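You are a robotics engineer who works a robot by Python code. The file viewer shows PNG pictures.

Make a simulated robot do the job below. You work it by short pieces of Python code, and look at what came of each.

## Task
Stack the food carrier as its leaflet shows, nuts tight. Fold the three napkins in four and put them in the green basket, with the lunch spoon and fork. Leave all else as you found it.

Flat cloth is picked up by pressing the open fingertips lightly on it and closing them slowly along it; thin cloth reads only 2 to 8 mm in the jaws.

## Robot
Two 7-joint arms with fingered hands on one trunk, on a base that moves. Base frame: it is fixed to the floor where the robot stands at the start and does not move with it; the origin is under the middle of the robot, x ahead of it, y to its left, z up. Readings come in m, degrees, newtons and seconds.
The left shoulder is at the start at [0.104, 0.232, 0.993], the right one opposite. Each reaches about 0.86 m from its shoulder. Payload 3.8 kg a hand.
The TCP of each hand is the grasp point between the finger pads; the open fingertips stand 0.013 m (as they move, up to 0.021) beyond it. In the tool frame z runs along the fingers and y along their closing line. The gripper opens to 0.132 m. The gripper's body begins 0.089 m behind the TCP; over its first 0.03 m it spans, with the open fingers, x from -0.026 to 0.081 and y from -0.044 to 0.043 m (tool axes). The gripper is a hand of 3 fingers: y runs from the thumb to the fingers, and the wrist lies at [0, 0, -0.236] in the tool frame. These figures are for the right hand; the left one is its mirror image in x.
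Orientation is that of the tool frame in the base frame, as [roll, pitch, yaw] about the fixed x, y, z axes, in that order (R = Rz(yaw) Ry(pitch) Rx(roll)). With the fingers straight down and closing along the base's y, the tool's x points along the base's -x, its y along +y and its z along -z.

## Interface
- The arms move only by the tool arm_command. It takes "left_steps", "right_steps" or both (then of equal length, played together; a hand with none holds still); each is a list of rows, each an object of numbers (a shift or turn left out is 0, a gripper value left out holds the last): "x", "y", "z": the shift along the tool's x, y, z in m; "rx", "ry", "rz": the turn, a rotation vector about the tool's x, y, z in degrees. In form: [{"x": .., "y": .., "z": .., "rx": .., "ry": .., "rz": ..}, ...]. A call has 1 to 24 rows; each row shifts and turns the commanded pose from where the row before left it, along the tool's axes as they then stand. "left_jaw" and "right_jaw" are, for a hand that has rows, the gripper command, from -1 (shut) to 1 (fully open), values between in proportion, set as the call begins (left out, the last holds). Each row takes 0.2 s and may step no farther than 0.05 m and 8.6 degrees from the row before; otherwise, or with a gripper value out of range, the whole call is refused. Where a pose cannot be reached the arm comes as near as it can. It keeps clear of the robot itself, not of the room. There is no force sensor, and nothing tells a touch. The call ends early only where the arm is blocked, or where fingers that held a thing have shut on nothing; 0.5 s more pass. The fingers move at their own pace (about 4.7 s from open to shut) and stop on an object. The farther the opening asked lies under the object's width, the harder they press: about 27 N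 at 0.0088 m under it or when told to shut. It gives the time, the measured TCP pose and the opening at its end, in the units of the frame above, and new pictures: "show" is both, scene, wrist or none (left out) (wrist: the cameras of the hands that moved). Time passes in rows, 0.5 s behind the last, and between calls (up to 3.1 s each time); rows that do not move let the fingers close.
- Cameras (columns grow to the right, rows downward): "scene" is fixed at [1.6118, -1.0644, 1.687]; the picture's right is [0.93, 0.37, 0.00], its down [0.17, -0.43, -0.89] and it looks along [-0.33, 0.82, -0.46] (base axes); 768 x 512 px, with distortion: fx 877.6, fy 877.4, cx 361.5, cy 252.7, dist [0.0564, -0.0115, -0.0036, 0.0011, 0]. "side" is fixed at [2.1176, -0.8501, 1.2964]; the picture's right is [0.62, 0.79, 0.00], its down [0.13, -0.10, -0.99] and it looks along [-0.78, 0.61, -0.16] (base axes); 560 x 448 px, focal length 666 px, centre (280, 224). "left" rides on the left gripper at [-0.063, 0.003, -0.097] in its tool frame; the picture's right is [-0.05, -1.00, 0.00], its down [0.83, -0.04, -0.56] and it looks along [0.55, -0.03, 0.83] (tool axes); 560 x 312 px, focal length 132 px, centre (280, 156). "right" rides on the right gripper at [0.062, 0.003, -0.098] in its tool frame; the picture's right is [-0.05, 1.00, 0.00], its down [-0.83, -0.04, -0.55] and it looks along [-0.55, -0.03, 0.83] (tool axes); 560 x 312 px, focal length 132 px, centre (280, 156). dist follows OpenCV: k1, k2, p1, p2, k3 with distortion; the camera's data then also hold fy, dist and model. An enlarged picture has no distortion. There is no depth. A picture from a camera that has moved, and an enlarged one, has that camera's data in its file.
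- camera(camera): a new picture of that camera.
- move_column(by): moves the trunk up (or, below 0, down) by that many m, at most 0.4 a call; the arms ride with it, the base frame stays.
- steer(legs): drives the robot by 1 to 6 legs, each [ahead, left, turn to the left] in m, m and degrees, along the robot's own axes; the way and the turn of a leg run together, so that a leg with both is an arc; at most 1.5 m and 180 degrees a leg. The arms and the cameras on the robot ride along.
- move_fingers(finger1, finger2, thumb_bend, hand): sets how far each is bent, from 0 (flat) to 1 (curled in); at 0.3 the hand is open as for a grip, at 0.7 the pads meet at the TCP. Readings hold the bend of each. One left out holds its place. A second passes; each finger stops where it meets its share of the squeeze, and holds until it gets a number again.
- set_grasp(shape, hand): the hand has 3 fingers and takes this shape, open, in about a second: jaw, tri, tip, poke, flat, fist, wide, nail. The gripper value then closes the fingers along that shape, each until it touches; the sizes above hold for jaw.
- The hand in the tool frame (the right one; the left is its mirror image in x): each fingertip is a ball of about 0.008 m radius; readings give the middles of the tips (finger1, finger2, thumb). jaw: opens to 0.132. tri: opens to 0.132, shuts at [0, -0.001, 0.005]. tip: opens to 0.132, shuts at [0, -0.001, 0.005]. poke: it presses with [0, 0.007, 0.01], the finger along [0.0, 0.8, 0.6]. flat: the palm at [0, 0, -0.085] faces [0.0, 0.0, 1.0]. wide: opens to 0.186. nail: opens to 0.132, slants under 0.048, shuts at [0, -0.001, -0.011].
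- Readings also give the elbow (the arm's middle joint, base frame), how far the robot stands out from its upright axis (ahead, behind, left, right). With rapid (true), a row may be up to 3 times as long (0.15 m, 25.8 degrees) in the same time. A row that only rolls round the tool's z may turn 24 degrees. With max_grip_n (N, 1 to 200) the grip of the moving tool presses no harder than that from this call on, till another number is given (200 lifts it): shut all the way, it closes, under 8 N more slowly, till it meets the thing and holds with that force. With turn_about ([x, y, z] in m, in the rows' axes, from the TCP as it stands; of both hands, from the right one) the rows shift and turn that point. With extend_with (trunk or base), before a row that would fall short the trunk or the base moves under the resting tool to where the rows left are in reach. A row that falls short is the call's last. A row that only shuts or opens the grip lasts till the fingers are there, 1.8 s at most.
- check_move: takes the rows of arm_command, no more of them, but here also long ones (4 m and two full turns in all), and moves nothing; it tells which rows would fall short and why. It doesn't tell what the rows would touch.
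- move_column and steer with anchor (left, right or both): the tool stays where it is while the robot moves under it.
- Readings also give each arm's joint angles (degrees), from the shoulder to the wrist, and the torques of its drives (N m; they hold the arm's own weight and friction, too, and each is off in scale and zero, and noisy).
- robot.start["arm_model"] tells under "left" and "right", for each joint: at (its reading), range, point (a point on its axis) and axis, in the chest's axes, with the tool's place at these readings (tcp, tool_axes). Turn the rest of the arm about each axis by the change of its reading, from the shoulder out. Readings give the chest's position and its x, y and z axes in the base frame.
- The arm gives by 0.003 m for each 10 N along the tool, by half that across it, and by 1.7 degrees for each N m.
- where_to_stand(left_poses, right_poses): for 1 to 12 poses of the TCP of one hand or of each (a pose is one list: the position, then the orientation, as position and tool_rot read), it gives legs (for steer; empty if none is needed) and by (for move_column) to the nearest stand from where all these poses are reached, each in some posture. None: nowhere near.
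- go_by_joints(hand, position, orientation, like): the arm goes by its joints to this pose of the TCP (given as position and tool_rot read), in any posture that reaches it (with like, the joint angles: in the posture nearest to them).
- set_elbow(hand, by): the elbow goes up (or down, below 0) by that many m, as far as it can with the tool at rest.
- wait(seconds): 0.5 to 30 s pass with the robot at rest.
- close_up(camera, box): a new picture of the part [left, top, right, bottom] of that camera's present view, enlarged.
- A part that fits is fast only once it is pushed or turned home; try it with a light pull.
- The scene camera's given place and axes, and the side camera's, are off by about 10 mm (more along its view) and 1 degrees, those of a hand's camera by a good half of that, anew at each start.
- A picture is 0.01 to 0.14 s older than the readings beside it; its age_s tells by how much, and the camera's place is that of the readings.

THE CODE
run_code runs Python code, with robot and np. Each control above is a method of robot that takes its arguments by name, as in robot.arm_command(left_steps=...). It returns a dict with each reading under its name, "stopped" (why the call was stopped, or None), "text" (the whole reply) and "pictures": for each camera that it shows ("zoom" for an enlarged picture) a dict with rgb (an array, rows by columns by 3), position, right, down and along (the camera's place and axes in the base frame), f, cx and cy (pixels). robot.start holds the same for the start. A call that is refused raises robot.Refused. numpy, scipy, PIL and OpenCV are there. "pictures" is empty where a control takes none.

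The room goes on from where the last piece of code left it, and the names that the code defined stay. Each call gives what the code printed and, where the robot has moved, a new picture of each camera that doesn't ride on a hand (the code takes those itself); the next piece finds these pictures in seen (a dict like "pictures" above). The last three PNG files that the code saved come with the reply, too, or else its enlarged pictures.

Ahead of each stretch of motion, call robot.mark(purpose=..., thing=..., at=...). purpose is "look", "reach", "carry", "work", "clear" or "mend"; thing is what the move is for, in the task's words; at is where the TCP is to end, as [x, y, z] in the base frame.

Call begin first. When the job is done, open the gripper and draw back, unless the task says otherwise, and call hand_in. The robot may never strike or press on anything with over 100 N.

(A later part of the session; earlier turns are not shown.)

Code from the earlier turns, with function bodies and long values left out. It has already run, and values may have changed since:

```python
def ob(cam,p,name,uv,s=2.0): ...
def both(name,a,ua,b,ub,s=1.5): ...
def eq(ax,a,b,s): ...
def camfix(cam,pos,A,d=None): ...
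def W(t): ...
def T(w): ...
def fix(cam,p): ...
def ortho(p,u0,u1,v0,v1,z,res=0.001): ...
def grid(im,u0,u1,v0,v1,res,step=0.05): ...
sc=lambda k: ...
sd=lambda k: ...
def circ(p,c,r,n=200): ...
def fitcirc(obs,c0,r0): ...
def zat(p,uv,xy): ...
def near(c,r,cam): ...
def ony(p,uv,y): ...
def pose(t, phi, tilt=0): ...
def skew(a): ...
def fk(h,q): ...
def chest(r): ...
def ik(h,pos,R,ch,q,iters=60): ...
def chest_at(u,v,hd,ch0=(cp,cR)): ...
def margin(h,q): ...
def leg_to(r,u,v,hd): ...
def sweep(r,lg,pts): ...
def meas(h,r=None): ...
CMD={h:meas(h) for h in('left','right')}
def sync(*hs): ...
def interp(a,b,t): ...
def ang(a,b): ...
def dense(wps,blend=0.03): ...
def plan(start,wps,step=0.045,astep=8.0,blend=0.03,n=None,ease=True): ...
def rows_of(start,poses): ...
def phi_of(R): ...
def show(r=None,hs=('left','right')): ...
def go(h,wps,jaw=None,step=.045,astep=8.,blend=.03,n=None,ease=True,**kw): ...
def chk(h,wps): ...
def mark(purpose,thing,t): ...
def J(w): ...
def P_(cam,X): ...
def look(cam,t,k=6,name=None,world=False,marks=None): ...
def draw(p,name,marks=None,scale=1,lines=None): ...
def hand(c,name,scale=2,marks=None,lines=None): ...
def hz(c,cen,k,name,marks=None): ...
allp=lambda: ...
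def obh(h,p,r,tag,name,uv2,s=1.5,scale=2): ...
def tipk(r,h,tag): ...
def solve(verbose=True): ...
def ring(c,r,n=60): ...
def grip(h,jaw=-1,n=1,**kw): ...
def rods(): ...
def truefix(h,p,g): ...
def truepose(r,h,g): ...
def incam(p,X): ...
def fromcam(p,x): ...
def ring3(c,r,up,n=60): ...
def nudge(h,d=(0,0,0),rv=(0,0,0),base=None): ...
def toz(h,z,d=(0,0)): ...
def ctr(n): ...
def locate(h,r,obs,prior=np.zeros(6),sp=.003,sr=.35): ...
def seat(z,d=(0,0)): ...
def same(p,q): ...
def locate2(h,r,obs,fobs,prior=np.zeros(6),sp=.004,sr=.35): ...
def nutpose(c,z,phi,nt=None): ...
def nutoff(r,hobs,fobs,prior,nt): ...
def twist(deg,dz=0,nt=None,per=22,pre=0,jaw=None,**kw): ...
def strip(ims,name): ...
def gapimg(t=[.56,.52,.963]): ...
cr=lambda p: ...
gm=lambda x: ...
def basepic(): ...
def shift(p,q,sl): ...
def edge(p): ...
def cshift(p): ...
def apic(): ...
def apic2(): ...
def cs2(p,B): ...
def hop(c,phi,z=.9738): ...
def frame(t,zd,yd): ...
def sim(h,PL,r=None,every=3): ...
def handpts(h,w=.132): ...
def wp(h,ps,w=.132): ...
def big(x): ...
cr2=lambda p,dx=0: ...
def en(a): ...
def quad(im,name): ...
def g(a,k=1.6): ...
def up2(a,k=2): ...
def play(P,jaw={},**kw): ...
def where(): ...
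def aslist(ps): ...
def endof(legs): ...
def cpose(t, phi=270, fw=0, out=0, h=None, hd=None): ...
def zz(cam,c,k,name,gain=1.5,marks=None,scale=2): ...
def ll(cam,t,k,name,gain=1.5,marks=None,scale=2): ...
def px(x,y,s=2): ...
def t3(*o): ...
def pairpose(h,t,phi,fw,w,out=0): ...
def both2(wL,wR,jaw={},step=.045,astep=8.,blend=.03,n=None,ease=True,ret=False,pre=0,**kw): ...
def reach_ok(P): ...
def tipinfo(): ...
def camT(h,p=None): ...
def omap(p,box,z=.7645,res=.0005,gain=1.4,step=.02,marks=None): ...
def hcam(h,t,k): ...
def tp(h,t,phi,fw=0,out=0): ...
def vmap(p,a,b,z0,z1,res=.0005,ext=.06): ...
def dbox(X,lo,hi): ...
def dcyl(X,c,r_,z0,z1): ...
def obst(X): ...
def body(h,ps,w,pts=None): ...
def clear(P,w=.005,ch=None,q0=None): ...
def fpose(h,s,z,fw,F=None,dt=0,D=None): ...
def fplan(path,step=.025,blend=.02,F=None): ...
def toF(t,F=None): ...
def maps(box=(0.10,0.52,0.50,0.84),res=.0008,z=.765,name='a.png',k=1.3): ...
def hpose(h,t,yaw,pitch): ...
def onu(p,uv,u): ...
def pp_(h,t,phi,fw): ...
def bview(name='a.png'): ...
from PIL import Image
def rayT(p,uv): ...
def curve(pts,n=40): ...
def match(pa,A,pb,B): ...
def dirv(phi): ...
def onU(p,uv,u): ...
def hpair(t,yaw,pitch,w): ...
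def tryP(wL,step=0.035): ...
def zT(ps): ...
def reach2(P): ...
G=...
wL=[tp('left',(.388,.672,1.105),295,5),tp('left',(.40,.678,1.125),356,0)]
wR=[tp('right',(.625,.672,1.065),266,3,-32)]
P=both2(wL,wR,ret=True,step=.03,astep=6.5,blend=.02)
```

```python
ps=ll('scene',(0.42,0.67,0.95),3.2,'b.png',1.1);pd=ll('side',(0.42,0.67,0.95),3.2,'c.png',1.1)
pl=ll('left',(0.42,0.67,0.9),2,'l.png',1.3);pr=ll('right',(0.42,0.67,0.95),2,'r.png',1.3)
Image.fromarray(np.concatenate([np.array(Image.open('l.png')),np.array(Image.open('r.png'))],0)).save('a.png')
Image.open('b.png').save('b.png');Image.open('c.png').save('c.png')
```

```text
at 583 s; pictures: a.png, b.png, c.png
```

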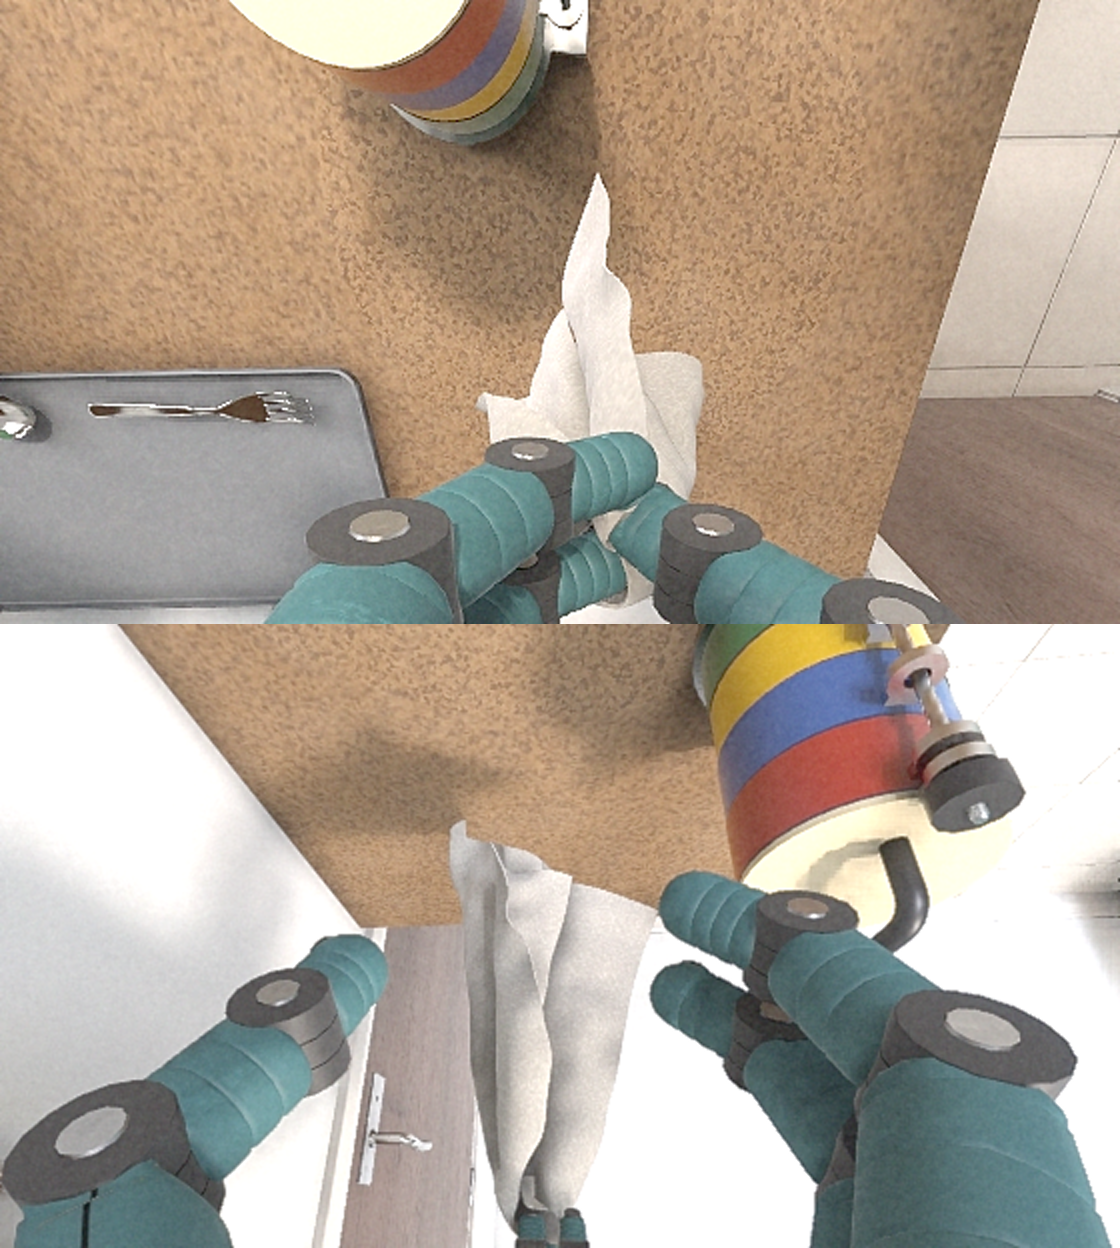

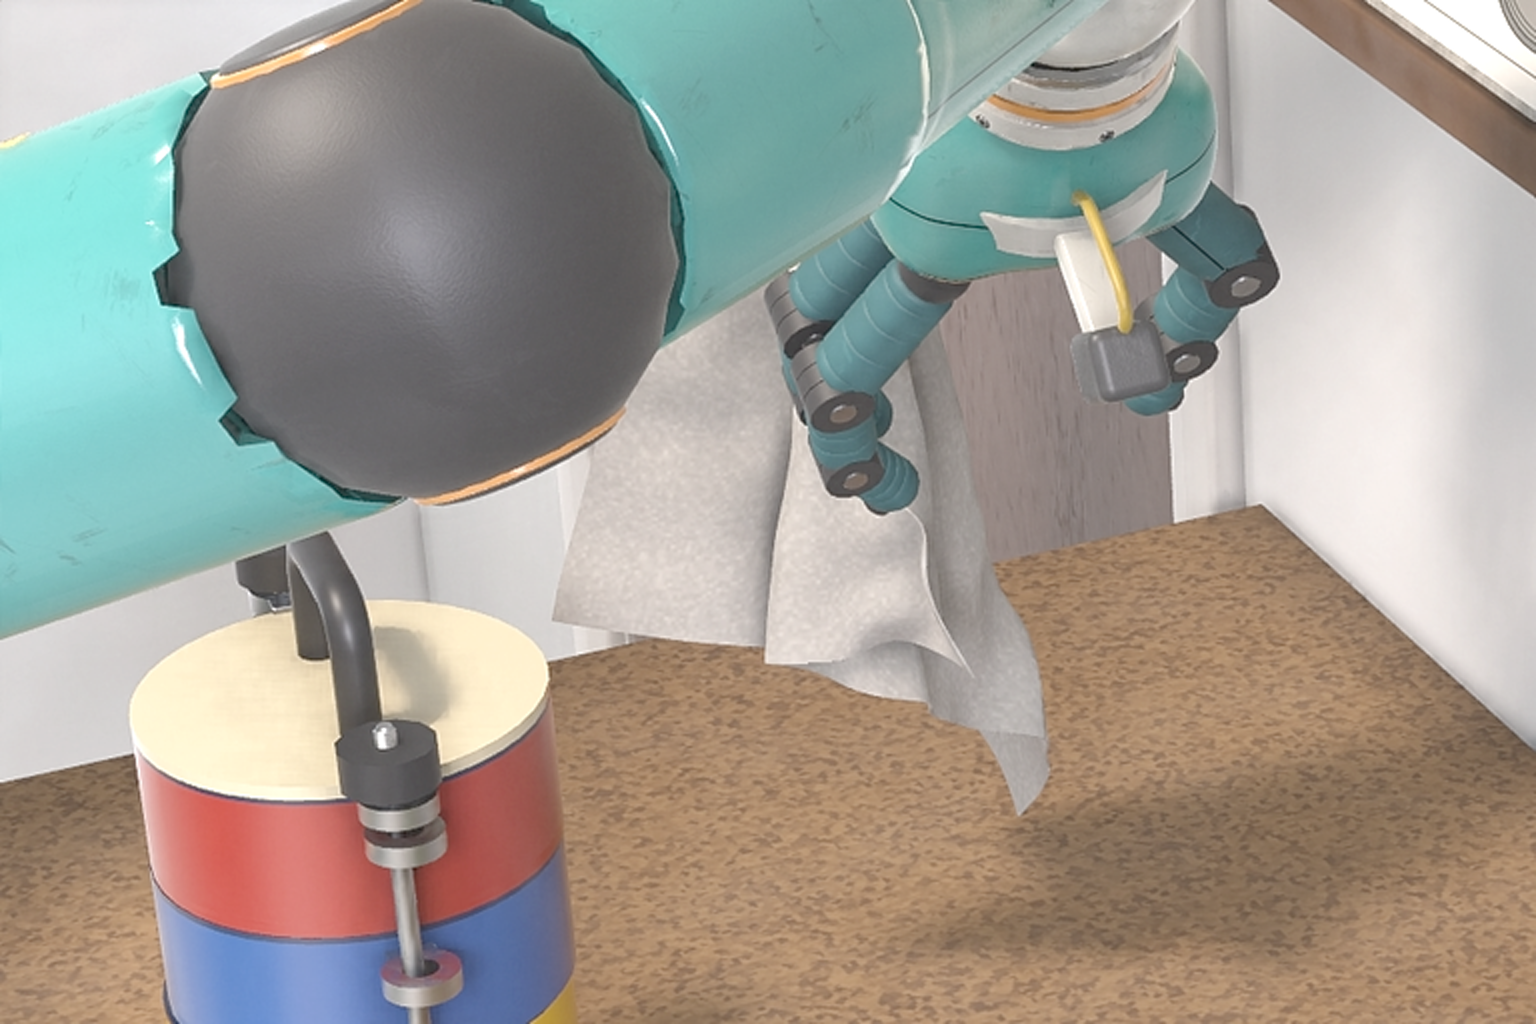

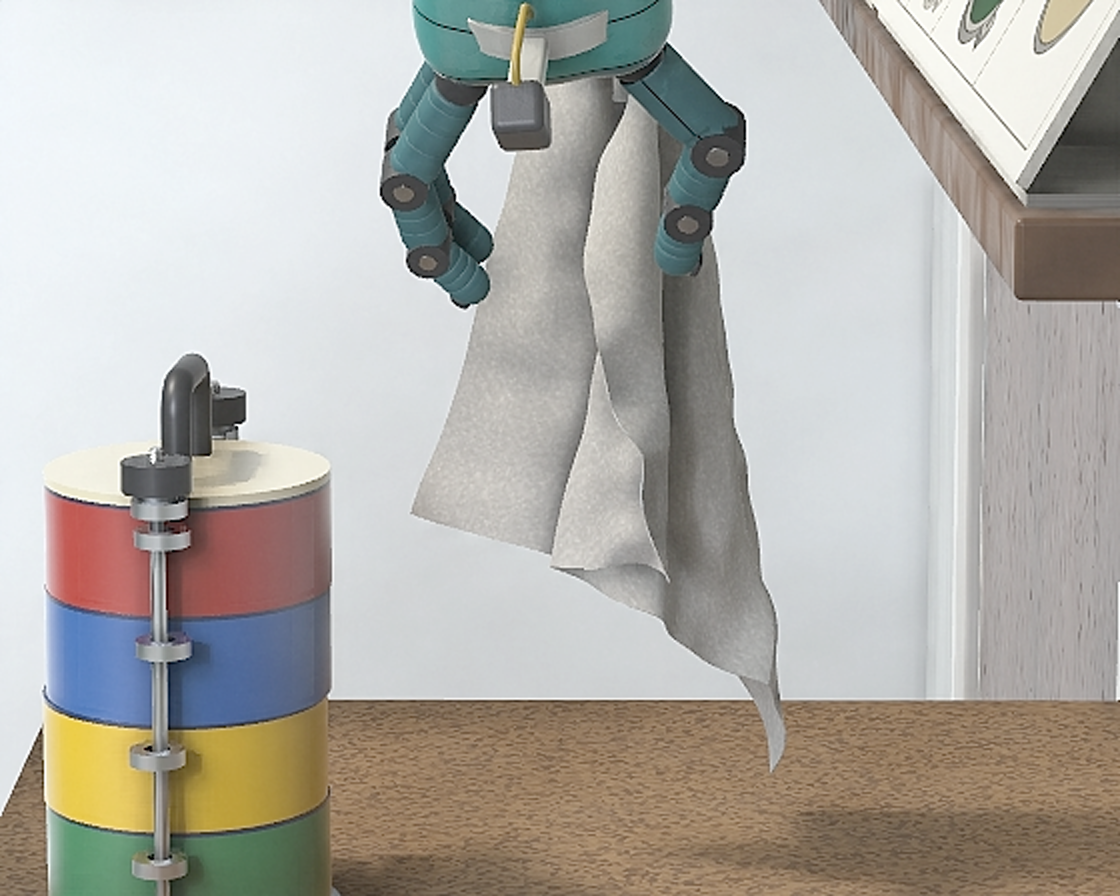

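```python
t3((pd,px(668,582)),(ps,px(973,678)))
t3((pd,px(668,582)),(ps,px(973,678)),(pl,px(478,403)),(pr,px(492,219)))
print('bottom edge');match(pd,[(655,570),(635,563),(600,567),(575,568),(552,568)],ps,[(973,678),(945,655),(915,643),(880,645),(845,657),(810,663),(766,663)])
print('front edge');match(pd,[(657,550),(644,515),(644,460),(628,430),(613,405)],ps,[(973,678),(945,625),(925,585),(923,530),(912,510)])
print('front edge R');match(pd,[(657,550),(644,515),(644,460),(613,405),(597,350),(585,260)],pr,[(492,219),(506,255),(508,295),(530,335),(545,375),(548,430)])
t3((pd,px(552,568)),(ps,px(766,663)));t3((pd,px(412,514)),(ps,px(553,620)));t3((pd,px(772,772)),(ps,px(1021,816)))
ps=ll('scene',(0.43,0.68,0.92),6,'b.png',1.1);pd=ll('side',(0.43,0.68,0.92),6,'c.png',1.1);pr=ll('right',(0.44,0.68,0.92),6,'a.png',1.3)
```

```text
[0.4703 0.7145 0.9047] [0.0003, 0.0003]
[0.4702 0.7138 0.9066] [0.0021, 0.0016, 0.0036, 0.0053]
bottom edge
(655, 570) [([0.4305, 0.7098, 0.9003], -0.0001, [911, 643])]
(635, 563) [([0.4369, 0.7013, 0.9047], -0.0001, [892, 644])]
(600, 567) [([0.4334, 0.6867, 0.9022], -0.0001, [844, 657])]
(575, 568) [([0.4293, 0.6762, 0.9008], -0.0002, [807, 663])]
(552, 568) [([0.419, 0.6666, 0.8984], -0.0003, [767, 663])]
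front edge
(657, 550) [([0.471, 0.7097, 0.918], 0.0002, [955, 644])]
(644, 515) [([0.4694, 0.7044, 0.9323], 0.0, [934, 604])]
(644, 460) [([0.4641, 0.7044, 0.9541], 0.0003, [923, 532])]
(628, 430) [([0.4765, 0.6976, 0.9691], 0.0011, [912, 510])]
(613, 405) [([0.5008, 0.6912, 0.984], 0.0047, [912, 510])]
front edge R
(657, 550) [([0.3879, 0.7114, 0.8993], 0.0002, [507, 275]), ([0.2421, 0.7145, 0.8663], -0.0002, [523, 323]), ([-0.2386, 0.7244, 0.7577], 0.0006, [545, 384])]
(644, 515) [([0.4307, 0.705, 0.9239], 0.0002, [506, 272]), ([0.2841, 0.7076, 0.892], -0.0001, [525, 327]), ([-0.0854, 0.7141, 0.8117], 0.0004, [545, 383])]
(644, 460) [([-0.1246, 0.7147, 0.8341], 0.0001, [546, 403])]
(613, 405) [([0.518, 0.691, 0.9873], 0.0001, [507, 286]), ([0.4833, 0.6914, 0.9807], -0.0, [515, 309]), ([0.2074, 0.6942, 0.9281], 0.0004, [545, 390])]
(597, 350) [([0.3279, 0.6858, 0.9757], 0.0002, [546, 395])]
(585, 260) [([0.4275, 0.6801, 1.0313], 0.0023, [547, 428])]
[0.4182 0.6666 0.8982] [0.0, 0.0]
[0.3968 0.6071 0.9171] [0.0006, 0.0006]
[0.374  0.7628 0.7979] [0.0008, 0.0008]
at 583 s; pictures: b.png, c.png, a.png
```

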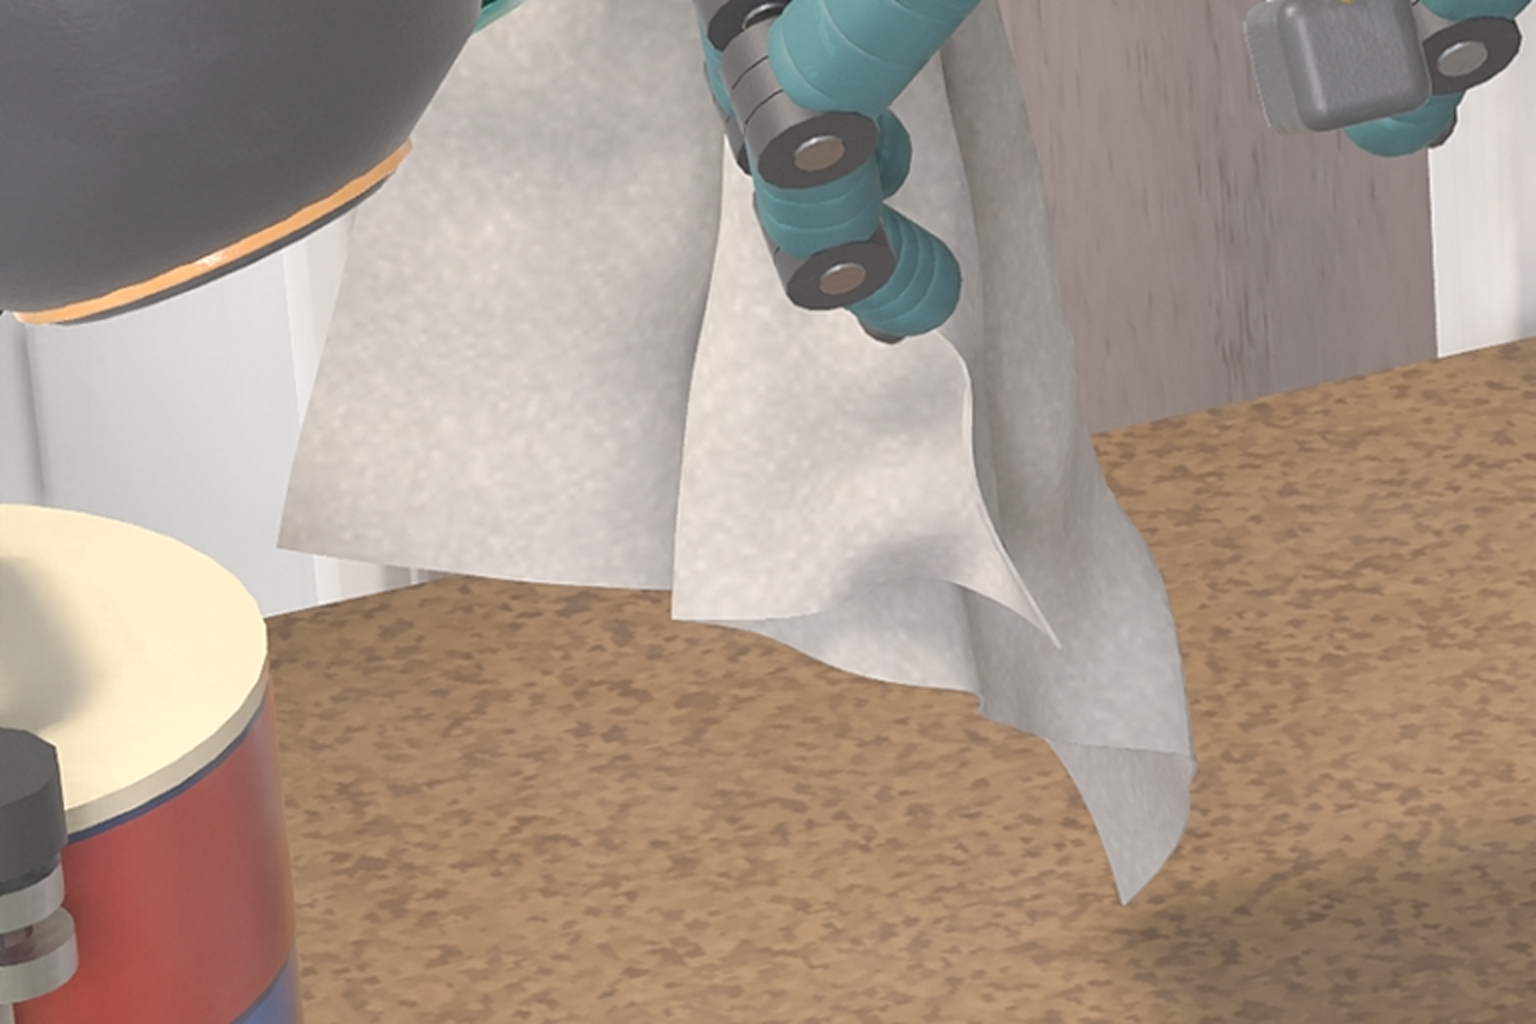

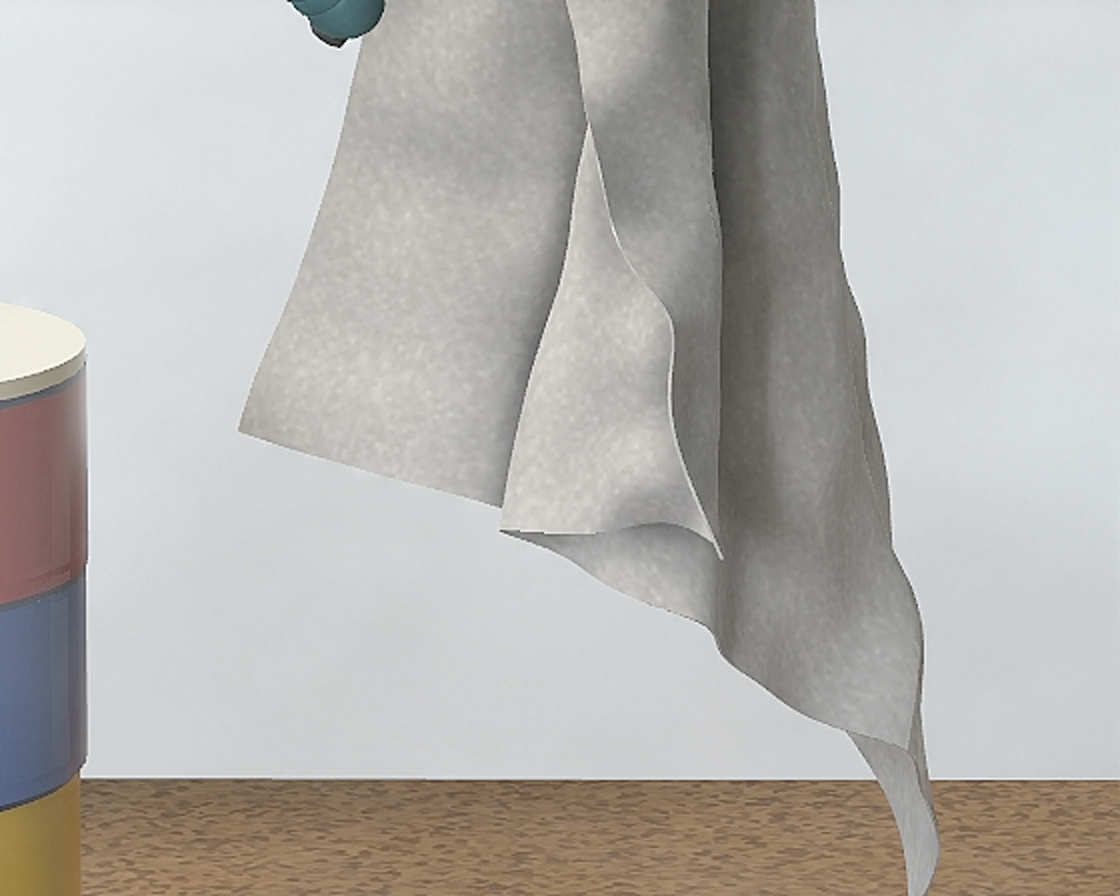

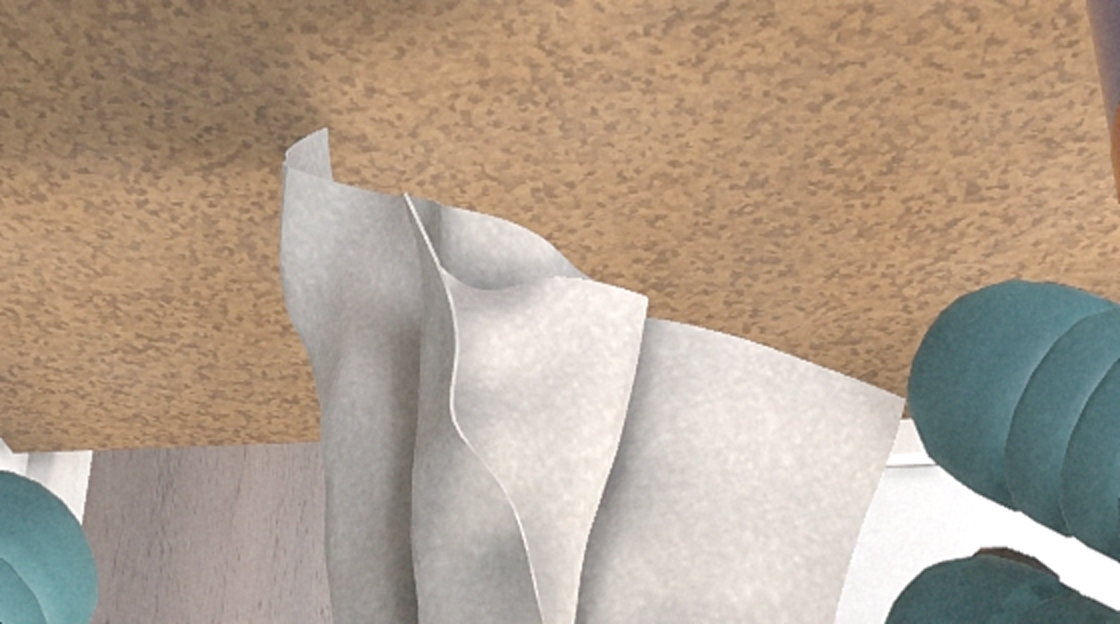

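```python
G=tp('right',(.447,.706,.934),268,0,-66)
wR=[tp('right',(.53,.702,.972),268,0,-64),G]
P={'right':plan(CMD['right'],wR,step=.03,astep=7,blend=.03)};print(len(P['right']));clear(P,.06)
if reach_ok(P):
    mark('reach','white napkin',(.447,.706,.934))
    r=play(P,{'right':J(.04)});tipinfo()
ps=ll('scene',(0.45,0.70,0.93),5,'b.png',1.1);pl=ll('left',(0.44,0.70,0.93),4,'c.png',1.3);pr=ll('right',(0.44,0.706,0.93),2,'a.png',1.3)
```

```text
9
right {'carrier': (0.062, 7, 10), 'shelf': (0.052, 3, 24)} ik 0.0 q [95, 50, -97, 87, 135, -55, -167] [128, 74, -82, 101, 154, -30, -136]
t 585.3 stopped None
  right T [0.444  0.705  0.9345] phi 268.2 z [-0.912  0.026 -0.41 ] w 0.0392 err [0.     0.     0.0001] 0.4 q [  84.   47.  -64.   87.  128.  -38. -150.] elb [0.889 0.507 1.051]
left [[0.3995, 0.6678, 1.1205], [0.4027, 0.6905, 1.1207], [0.3944, 0.6791, 1.1212]] [16.31, 2.26, 5.24, -3.86, 0.14, 0.23, 0.18] [0.73, 0.73, 0.7]
right [[0.446, 0.678, 0.9212], [0.4362, 0.6773, 0.9433], [0.4433, 0.7353, 0.9322]] [20.71, 5.41, 7.5, 2.14, 0.32, 0.52, -0.03] [0.58, 0.58, 0.58]
at 586 s; pictures: scene, side, b.png, c.png, a.png
```

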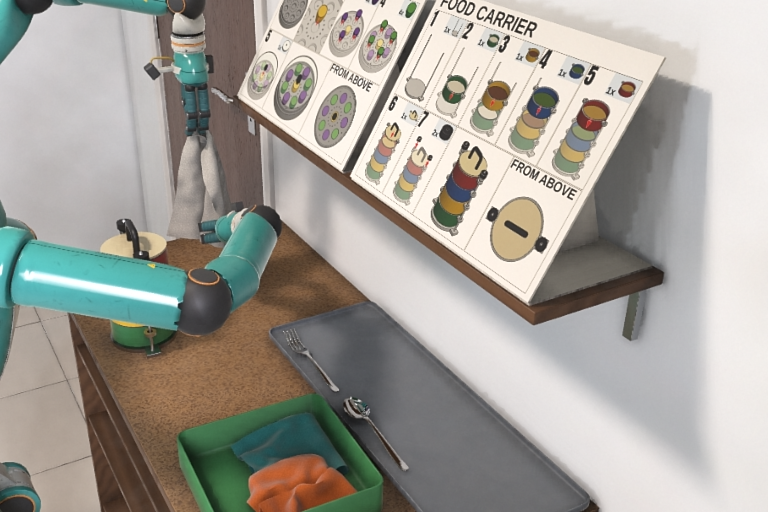

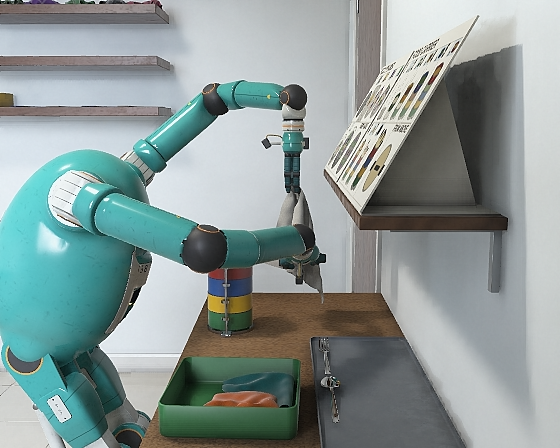

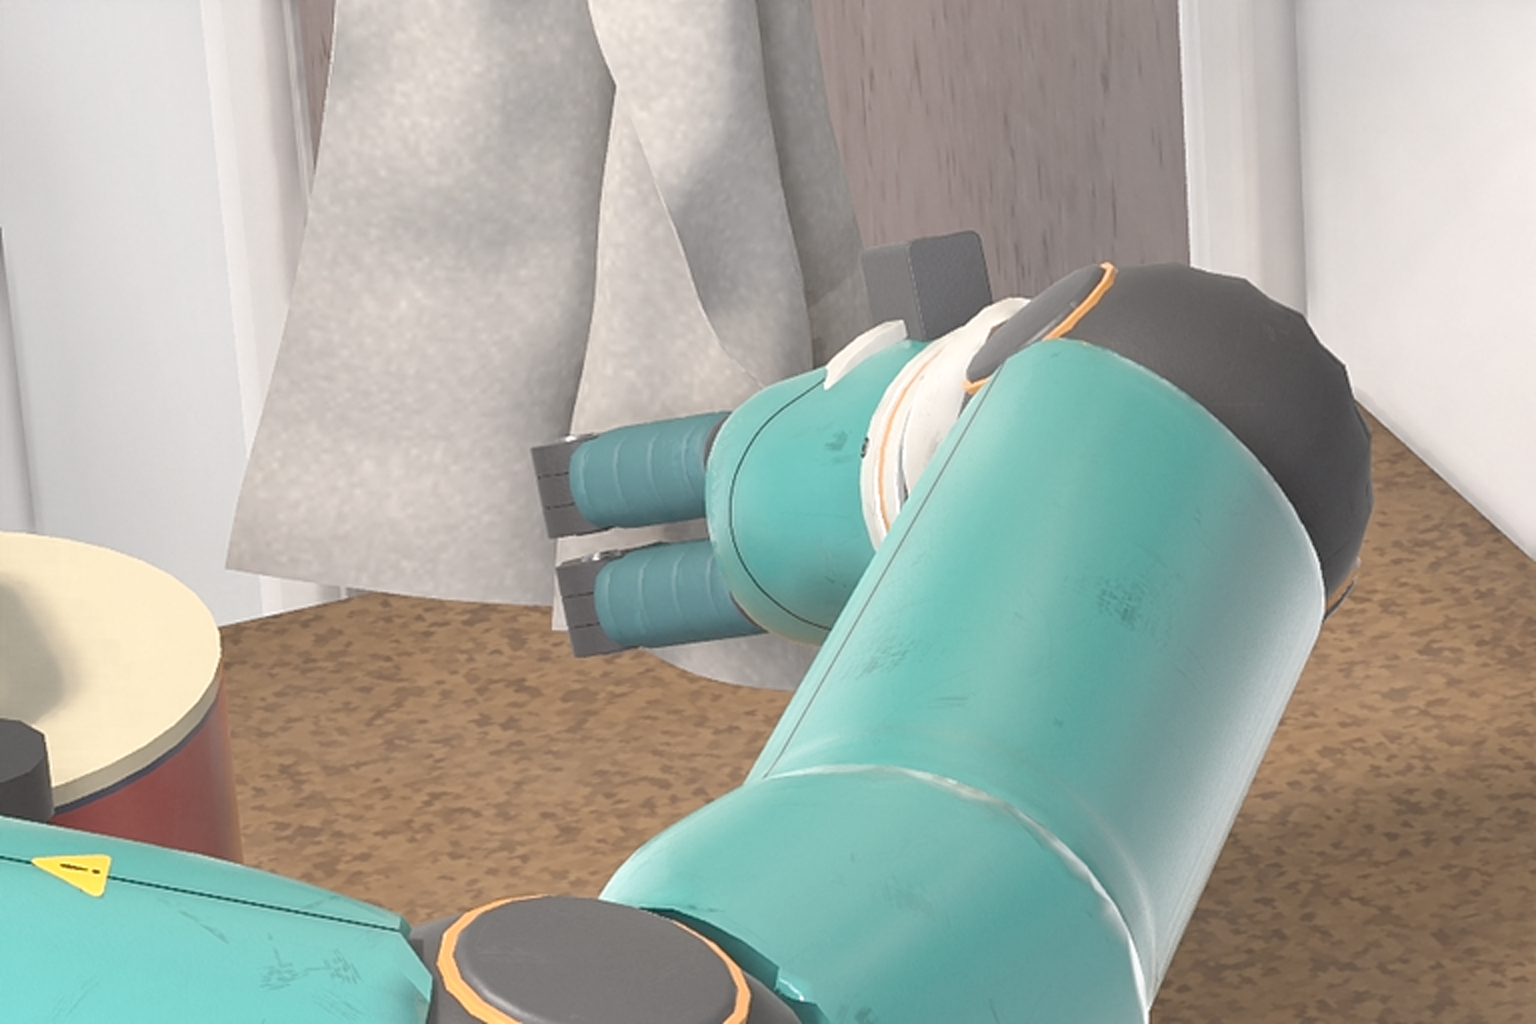

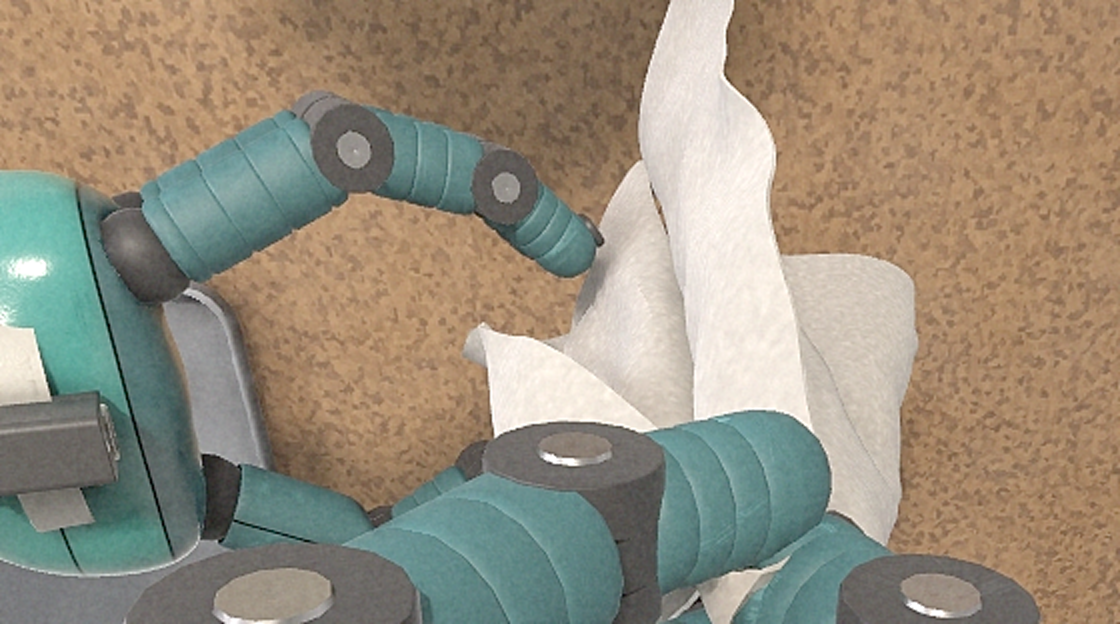

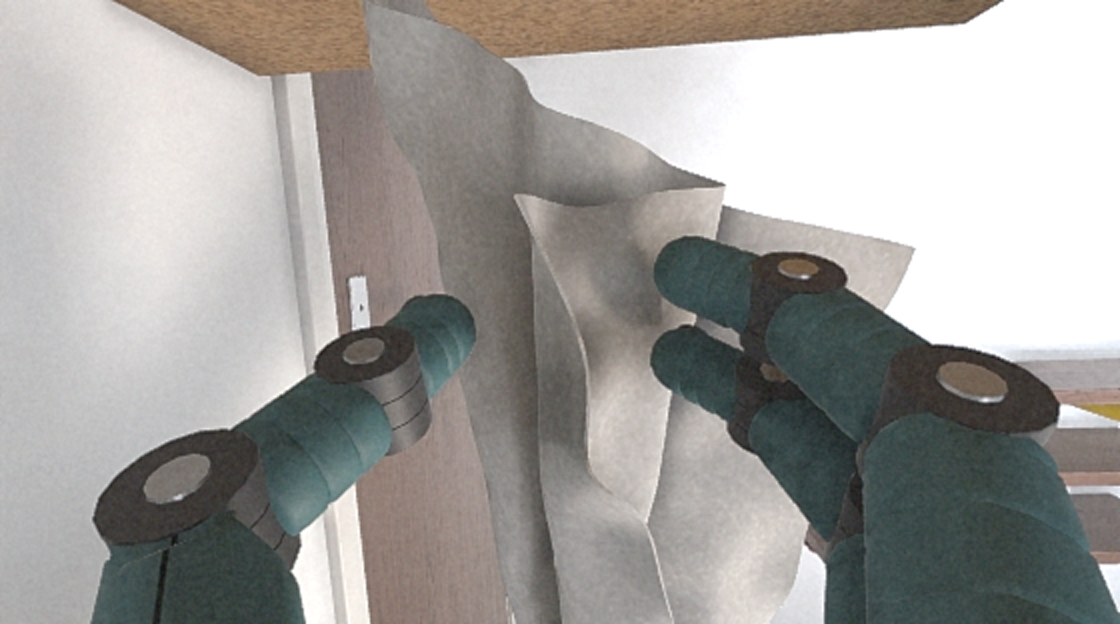

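```python
r=play({'right':[CMD['right']]*8},{'right':-1});tipinfo();print(r['right_width'])
pl=ll('left',(0.44,0.70,0.93),5,'c.png',1.3);pr=ll('right',(0.44,0.706,0.93),3,'a.png',1.5)
```

```text
t 589.2 stopped None
  right T [0.4441 0.7048 0.9355] phi 268.2 z [-0.912  0.028 -0.41 ] w 0.0 err [ 0.0001 -0.0002  0.0011] 0.3 q [  84.   47.  -64.   87.  128.  -38. -150.] elb [0.889 0.507 1.052]
left [[0.3995, 0.6676, 1.1209], [0.4027, 0.6904, 1.1211], [0.3944, 0.679, 1.1216]] [15.57, 1.86, 5.23, -4.13, 0.15, 0.15, 0.15] [0.73, 0.73, 0.7]
right [[0.4461, 0.7038, 0.9215], [0.4369, 0.702, 0.9432], [0.4443, 0.7096, 0.933]] [20.13, 4.81, 7.33, 2.02, 0.44, 0.42, -0.06] [0.72, 0.71, 0.7]
0.0
at 589 s; pictures: scene, side, c.png, a.png
```

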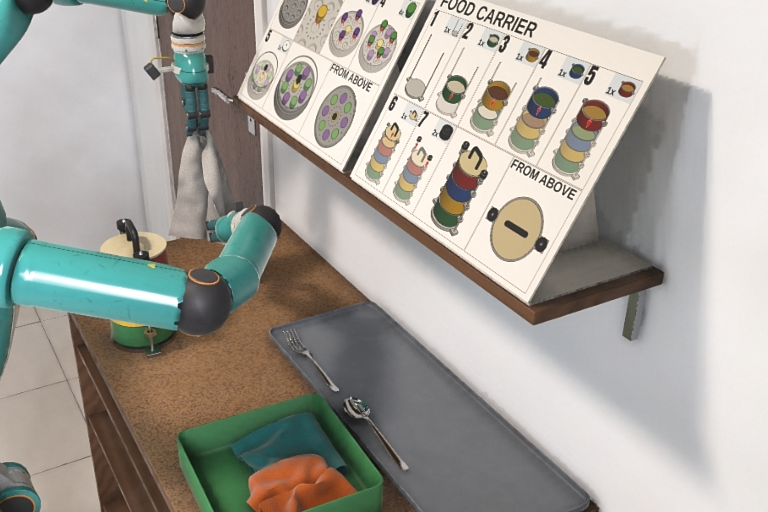

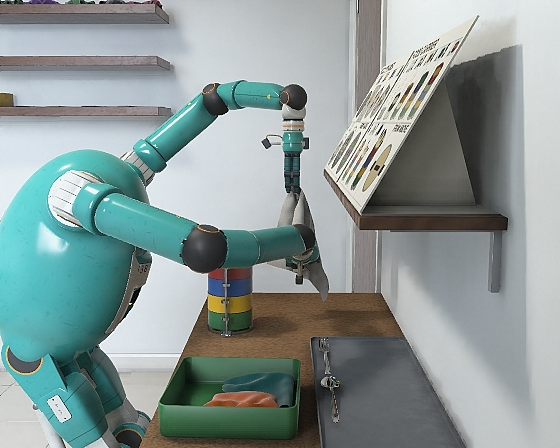

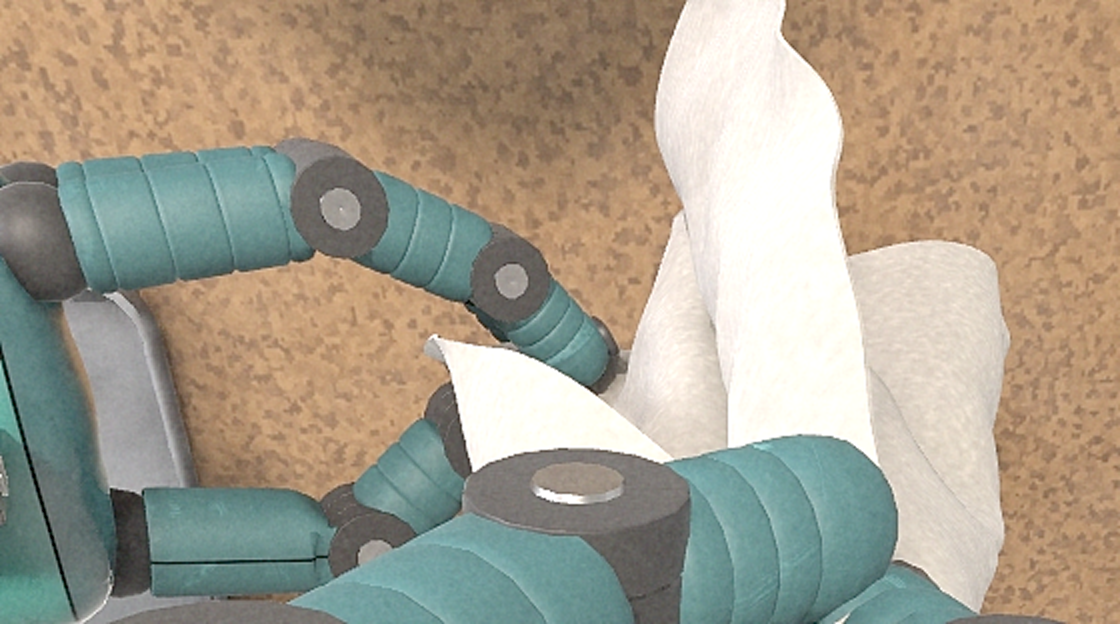

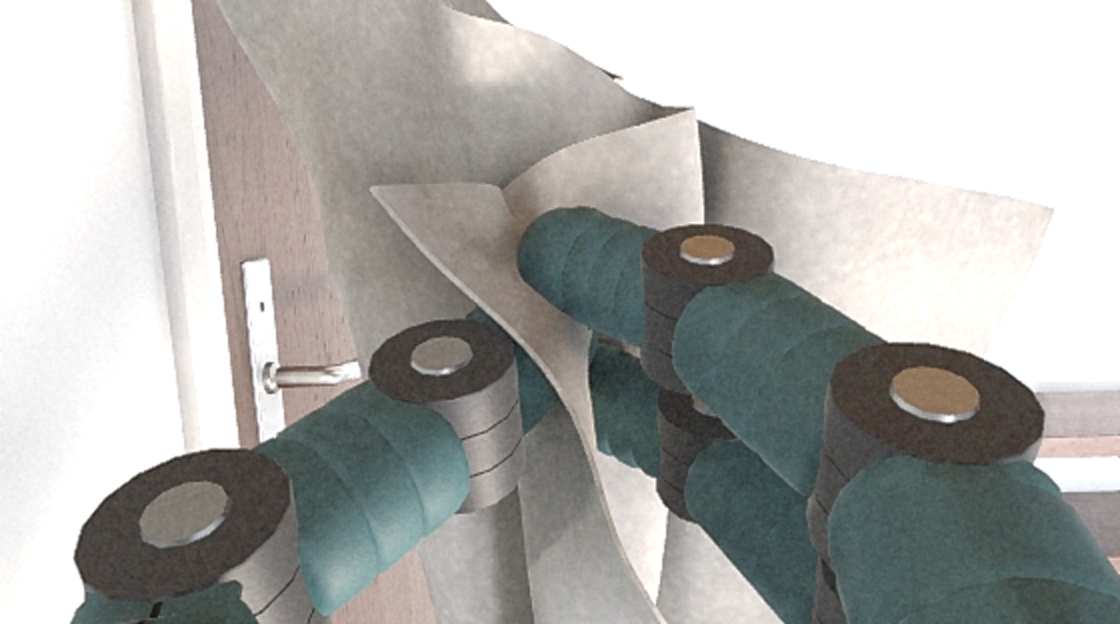

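```python
n=16;w_=np.ones(n);w_[0]=w_[-1]=.5;ss=np.cumsum(w_)/w_.sum()
L0=np.array([.40,.678,1.125]);L1=np.array([.38,.667,1.08]);R0=np.array([.447,.706,.934])
d0=R0-L0;th0=np.arctan2(d0[0],-d0[2]);rr0=np.hypot(d0[0],d0[2])
P={'left':[],'right':[]}
for s in ss:
    L=L0+(L1-L0)*s;th=th0+(np.pi/2-th0)*s;rr=rr0+(.190-rr0)*min(1,s*3)
    R=L+np.array([rr*np.sin(th),d0[1]*(1-s),-rr*np.cos(th)])
    P['left'].append(tp('left',L,356+(268-356)*s,9*s));P['right'].append(tp('right',R,268+2*s,9*s,-66*(1-s)))
print(reach2(P));clear(P)
mark('carry','white napkin',(.57,.667,1.08))
r=play(P);tipinfo()
```

```text
True
left {'shelf': (0.053, 0, 21)} ik 0.0002 q [143, 52, -115, 80, -64, 79, 57] [151, 63, -104, 99, -47, 86, 129]
right {'carrier': (0.068, 2, 10), 'shelf': (0.054, 5, 24)} ik 0.0 q [85, 48, -87, 88, 110, -87, -148] [134, 60, -65, 99, 127, -38, -111]
hands 0.115
t 593.0 stopped None
  left T [0.3774 0.6739 1.0791] phi 268.1 z [ 0.01   0.153 -0.988] w 0.0 err [0.0014 0.0009 0.0006] 0.4 q [ 143.   63. -104.   98.  -64.   79.   57.] elb [0.137 0.458 1.326]
  right T [0.5673 0.6662 1.0815] phi 269.8 z [ 0.001  0.158 -0.987] w 0.0 err [0.0003 0.0002 0.0011] 0.2 q [ 135.   51.  -87.   92.  110.  -87. -111.] elb [0.835 0.497 1.3  ]
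left [[0.3701, 0.6699, 1.0762], [0.3931, 0.6656, 1.0752], [0.3812, 0.6751, 1.0779]] [14.61, 0.58, 6.27, -3.29, 0.02, 0.13, 0.1] [0.73, 0.72, 0.7]
right [[0.5821, 0.6675, 1.0765], [0.5588, 0.6641, 1.0747], [0.571, 0.6714, 1.0782]] [18.5, 3.36, 6.2, -3.48, -0.16, 0.12, -0.06] [0.73, 0.71, 0.7]
at 593 s; pictures: scene, side
```

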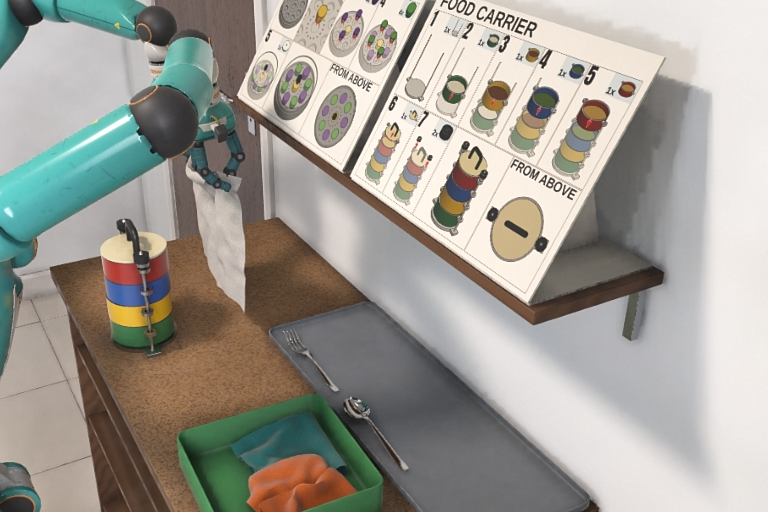

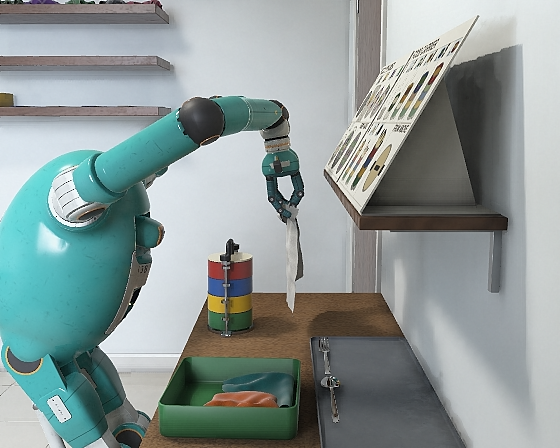

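```python
ps=ll('scene',(0.47,0.67,0.95),3.2,'b.png',1.1);pd=ll('side',(0.47,0.67,0.95),3.2,'c.png',1.1)
pl=hand('left','l.png');pr=hand('right','r.png')
Image.fromarray(np.concatenate([np.array(Image.open('l.png')),np.array(Image.open('r.png'))],0)).save('a.png')
Image.open('b.png').save('b.png');Image.open('c.png').save('c.png')
```

```text
at 594 s; pictures: a.png, b.png, c.png
```

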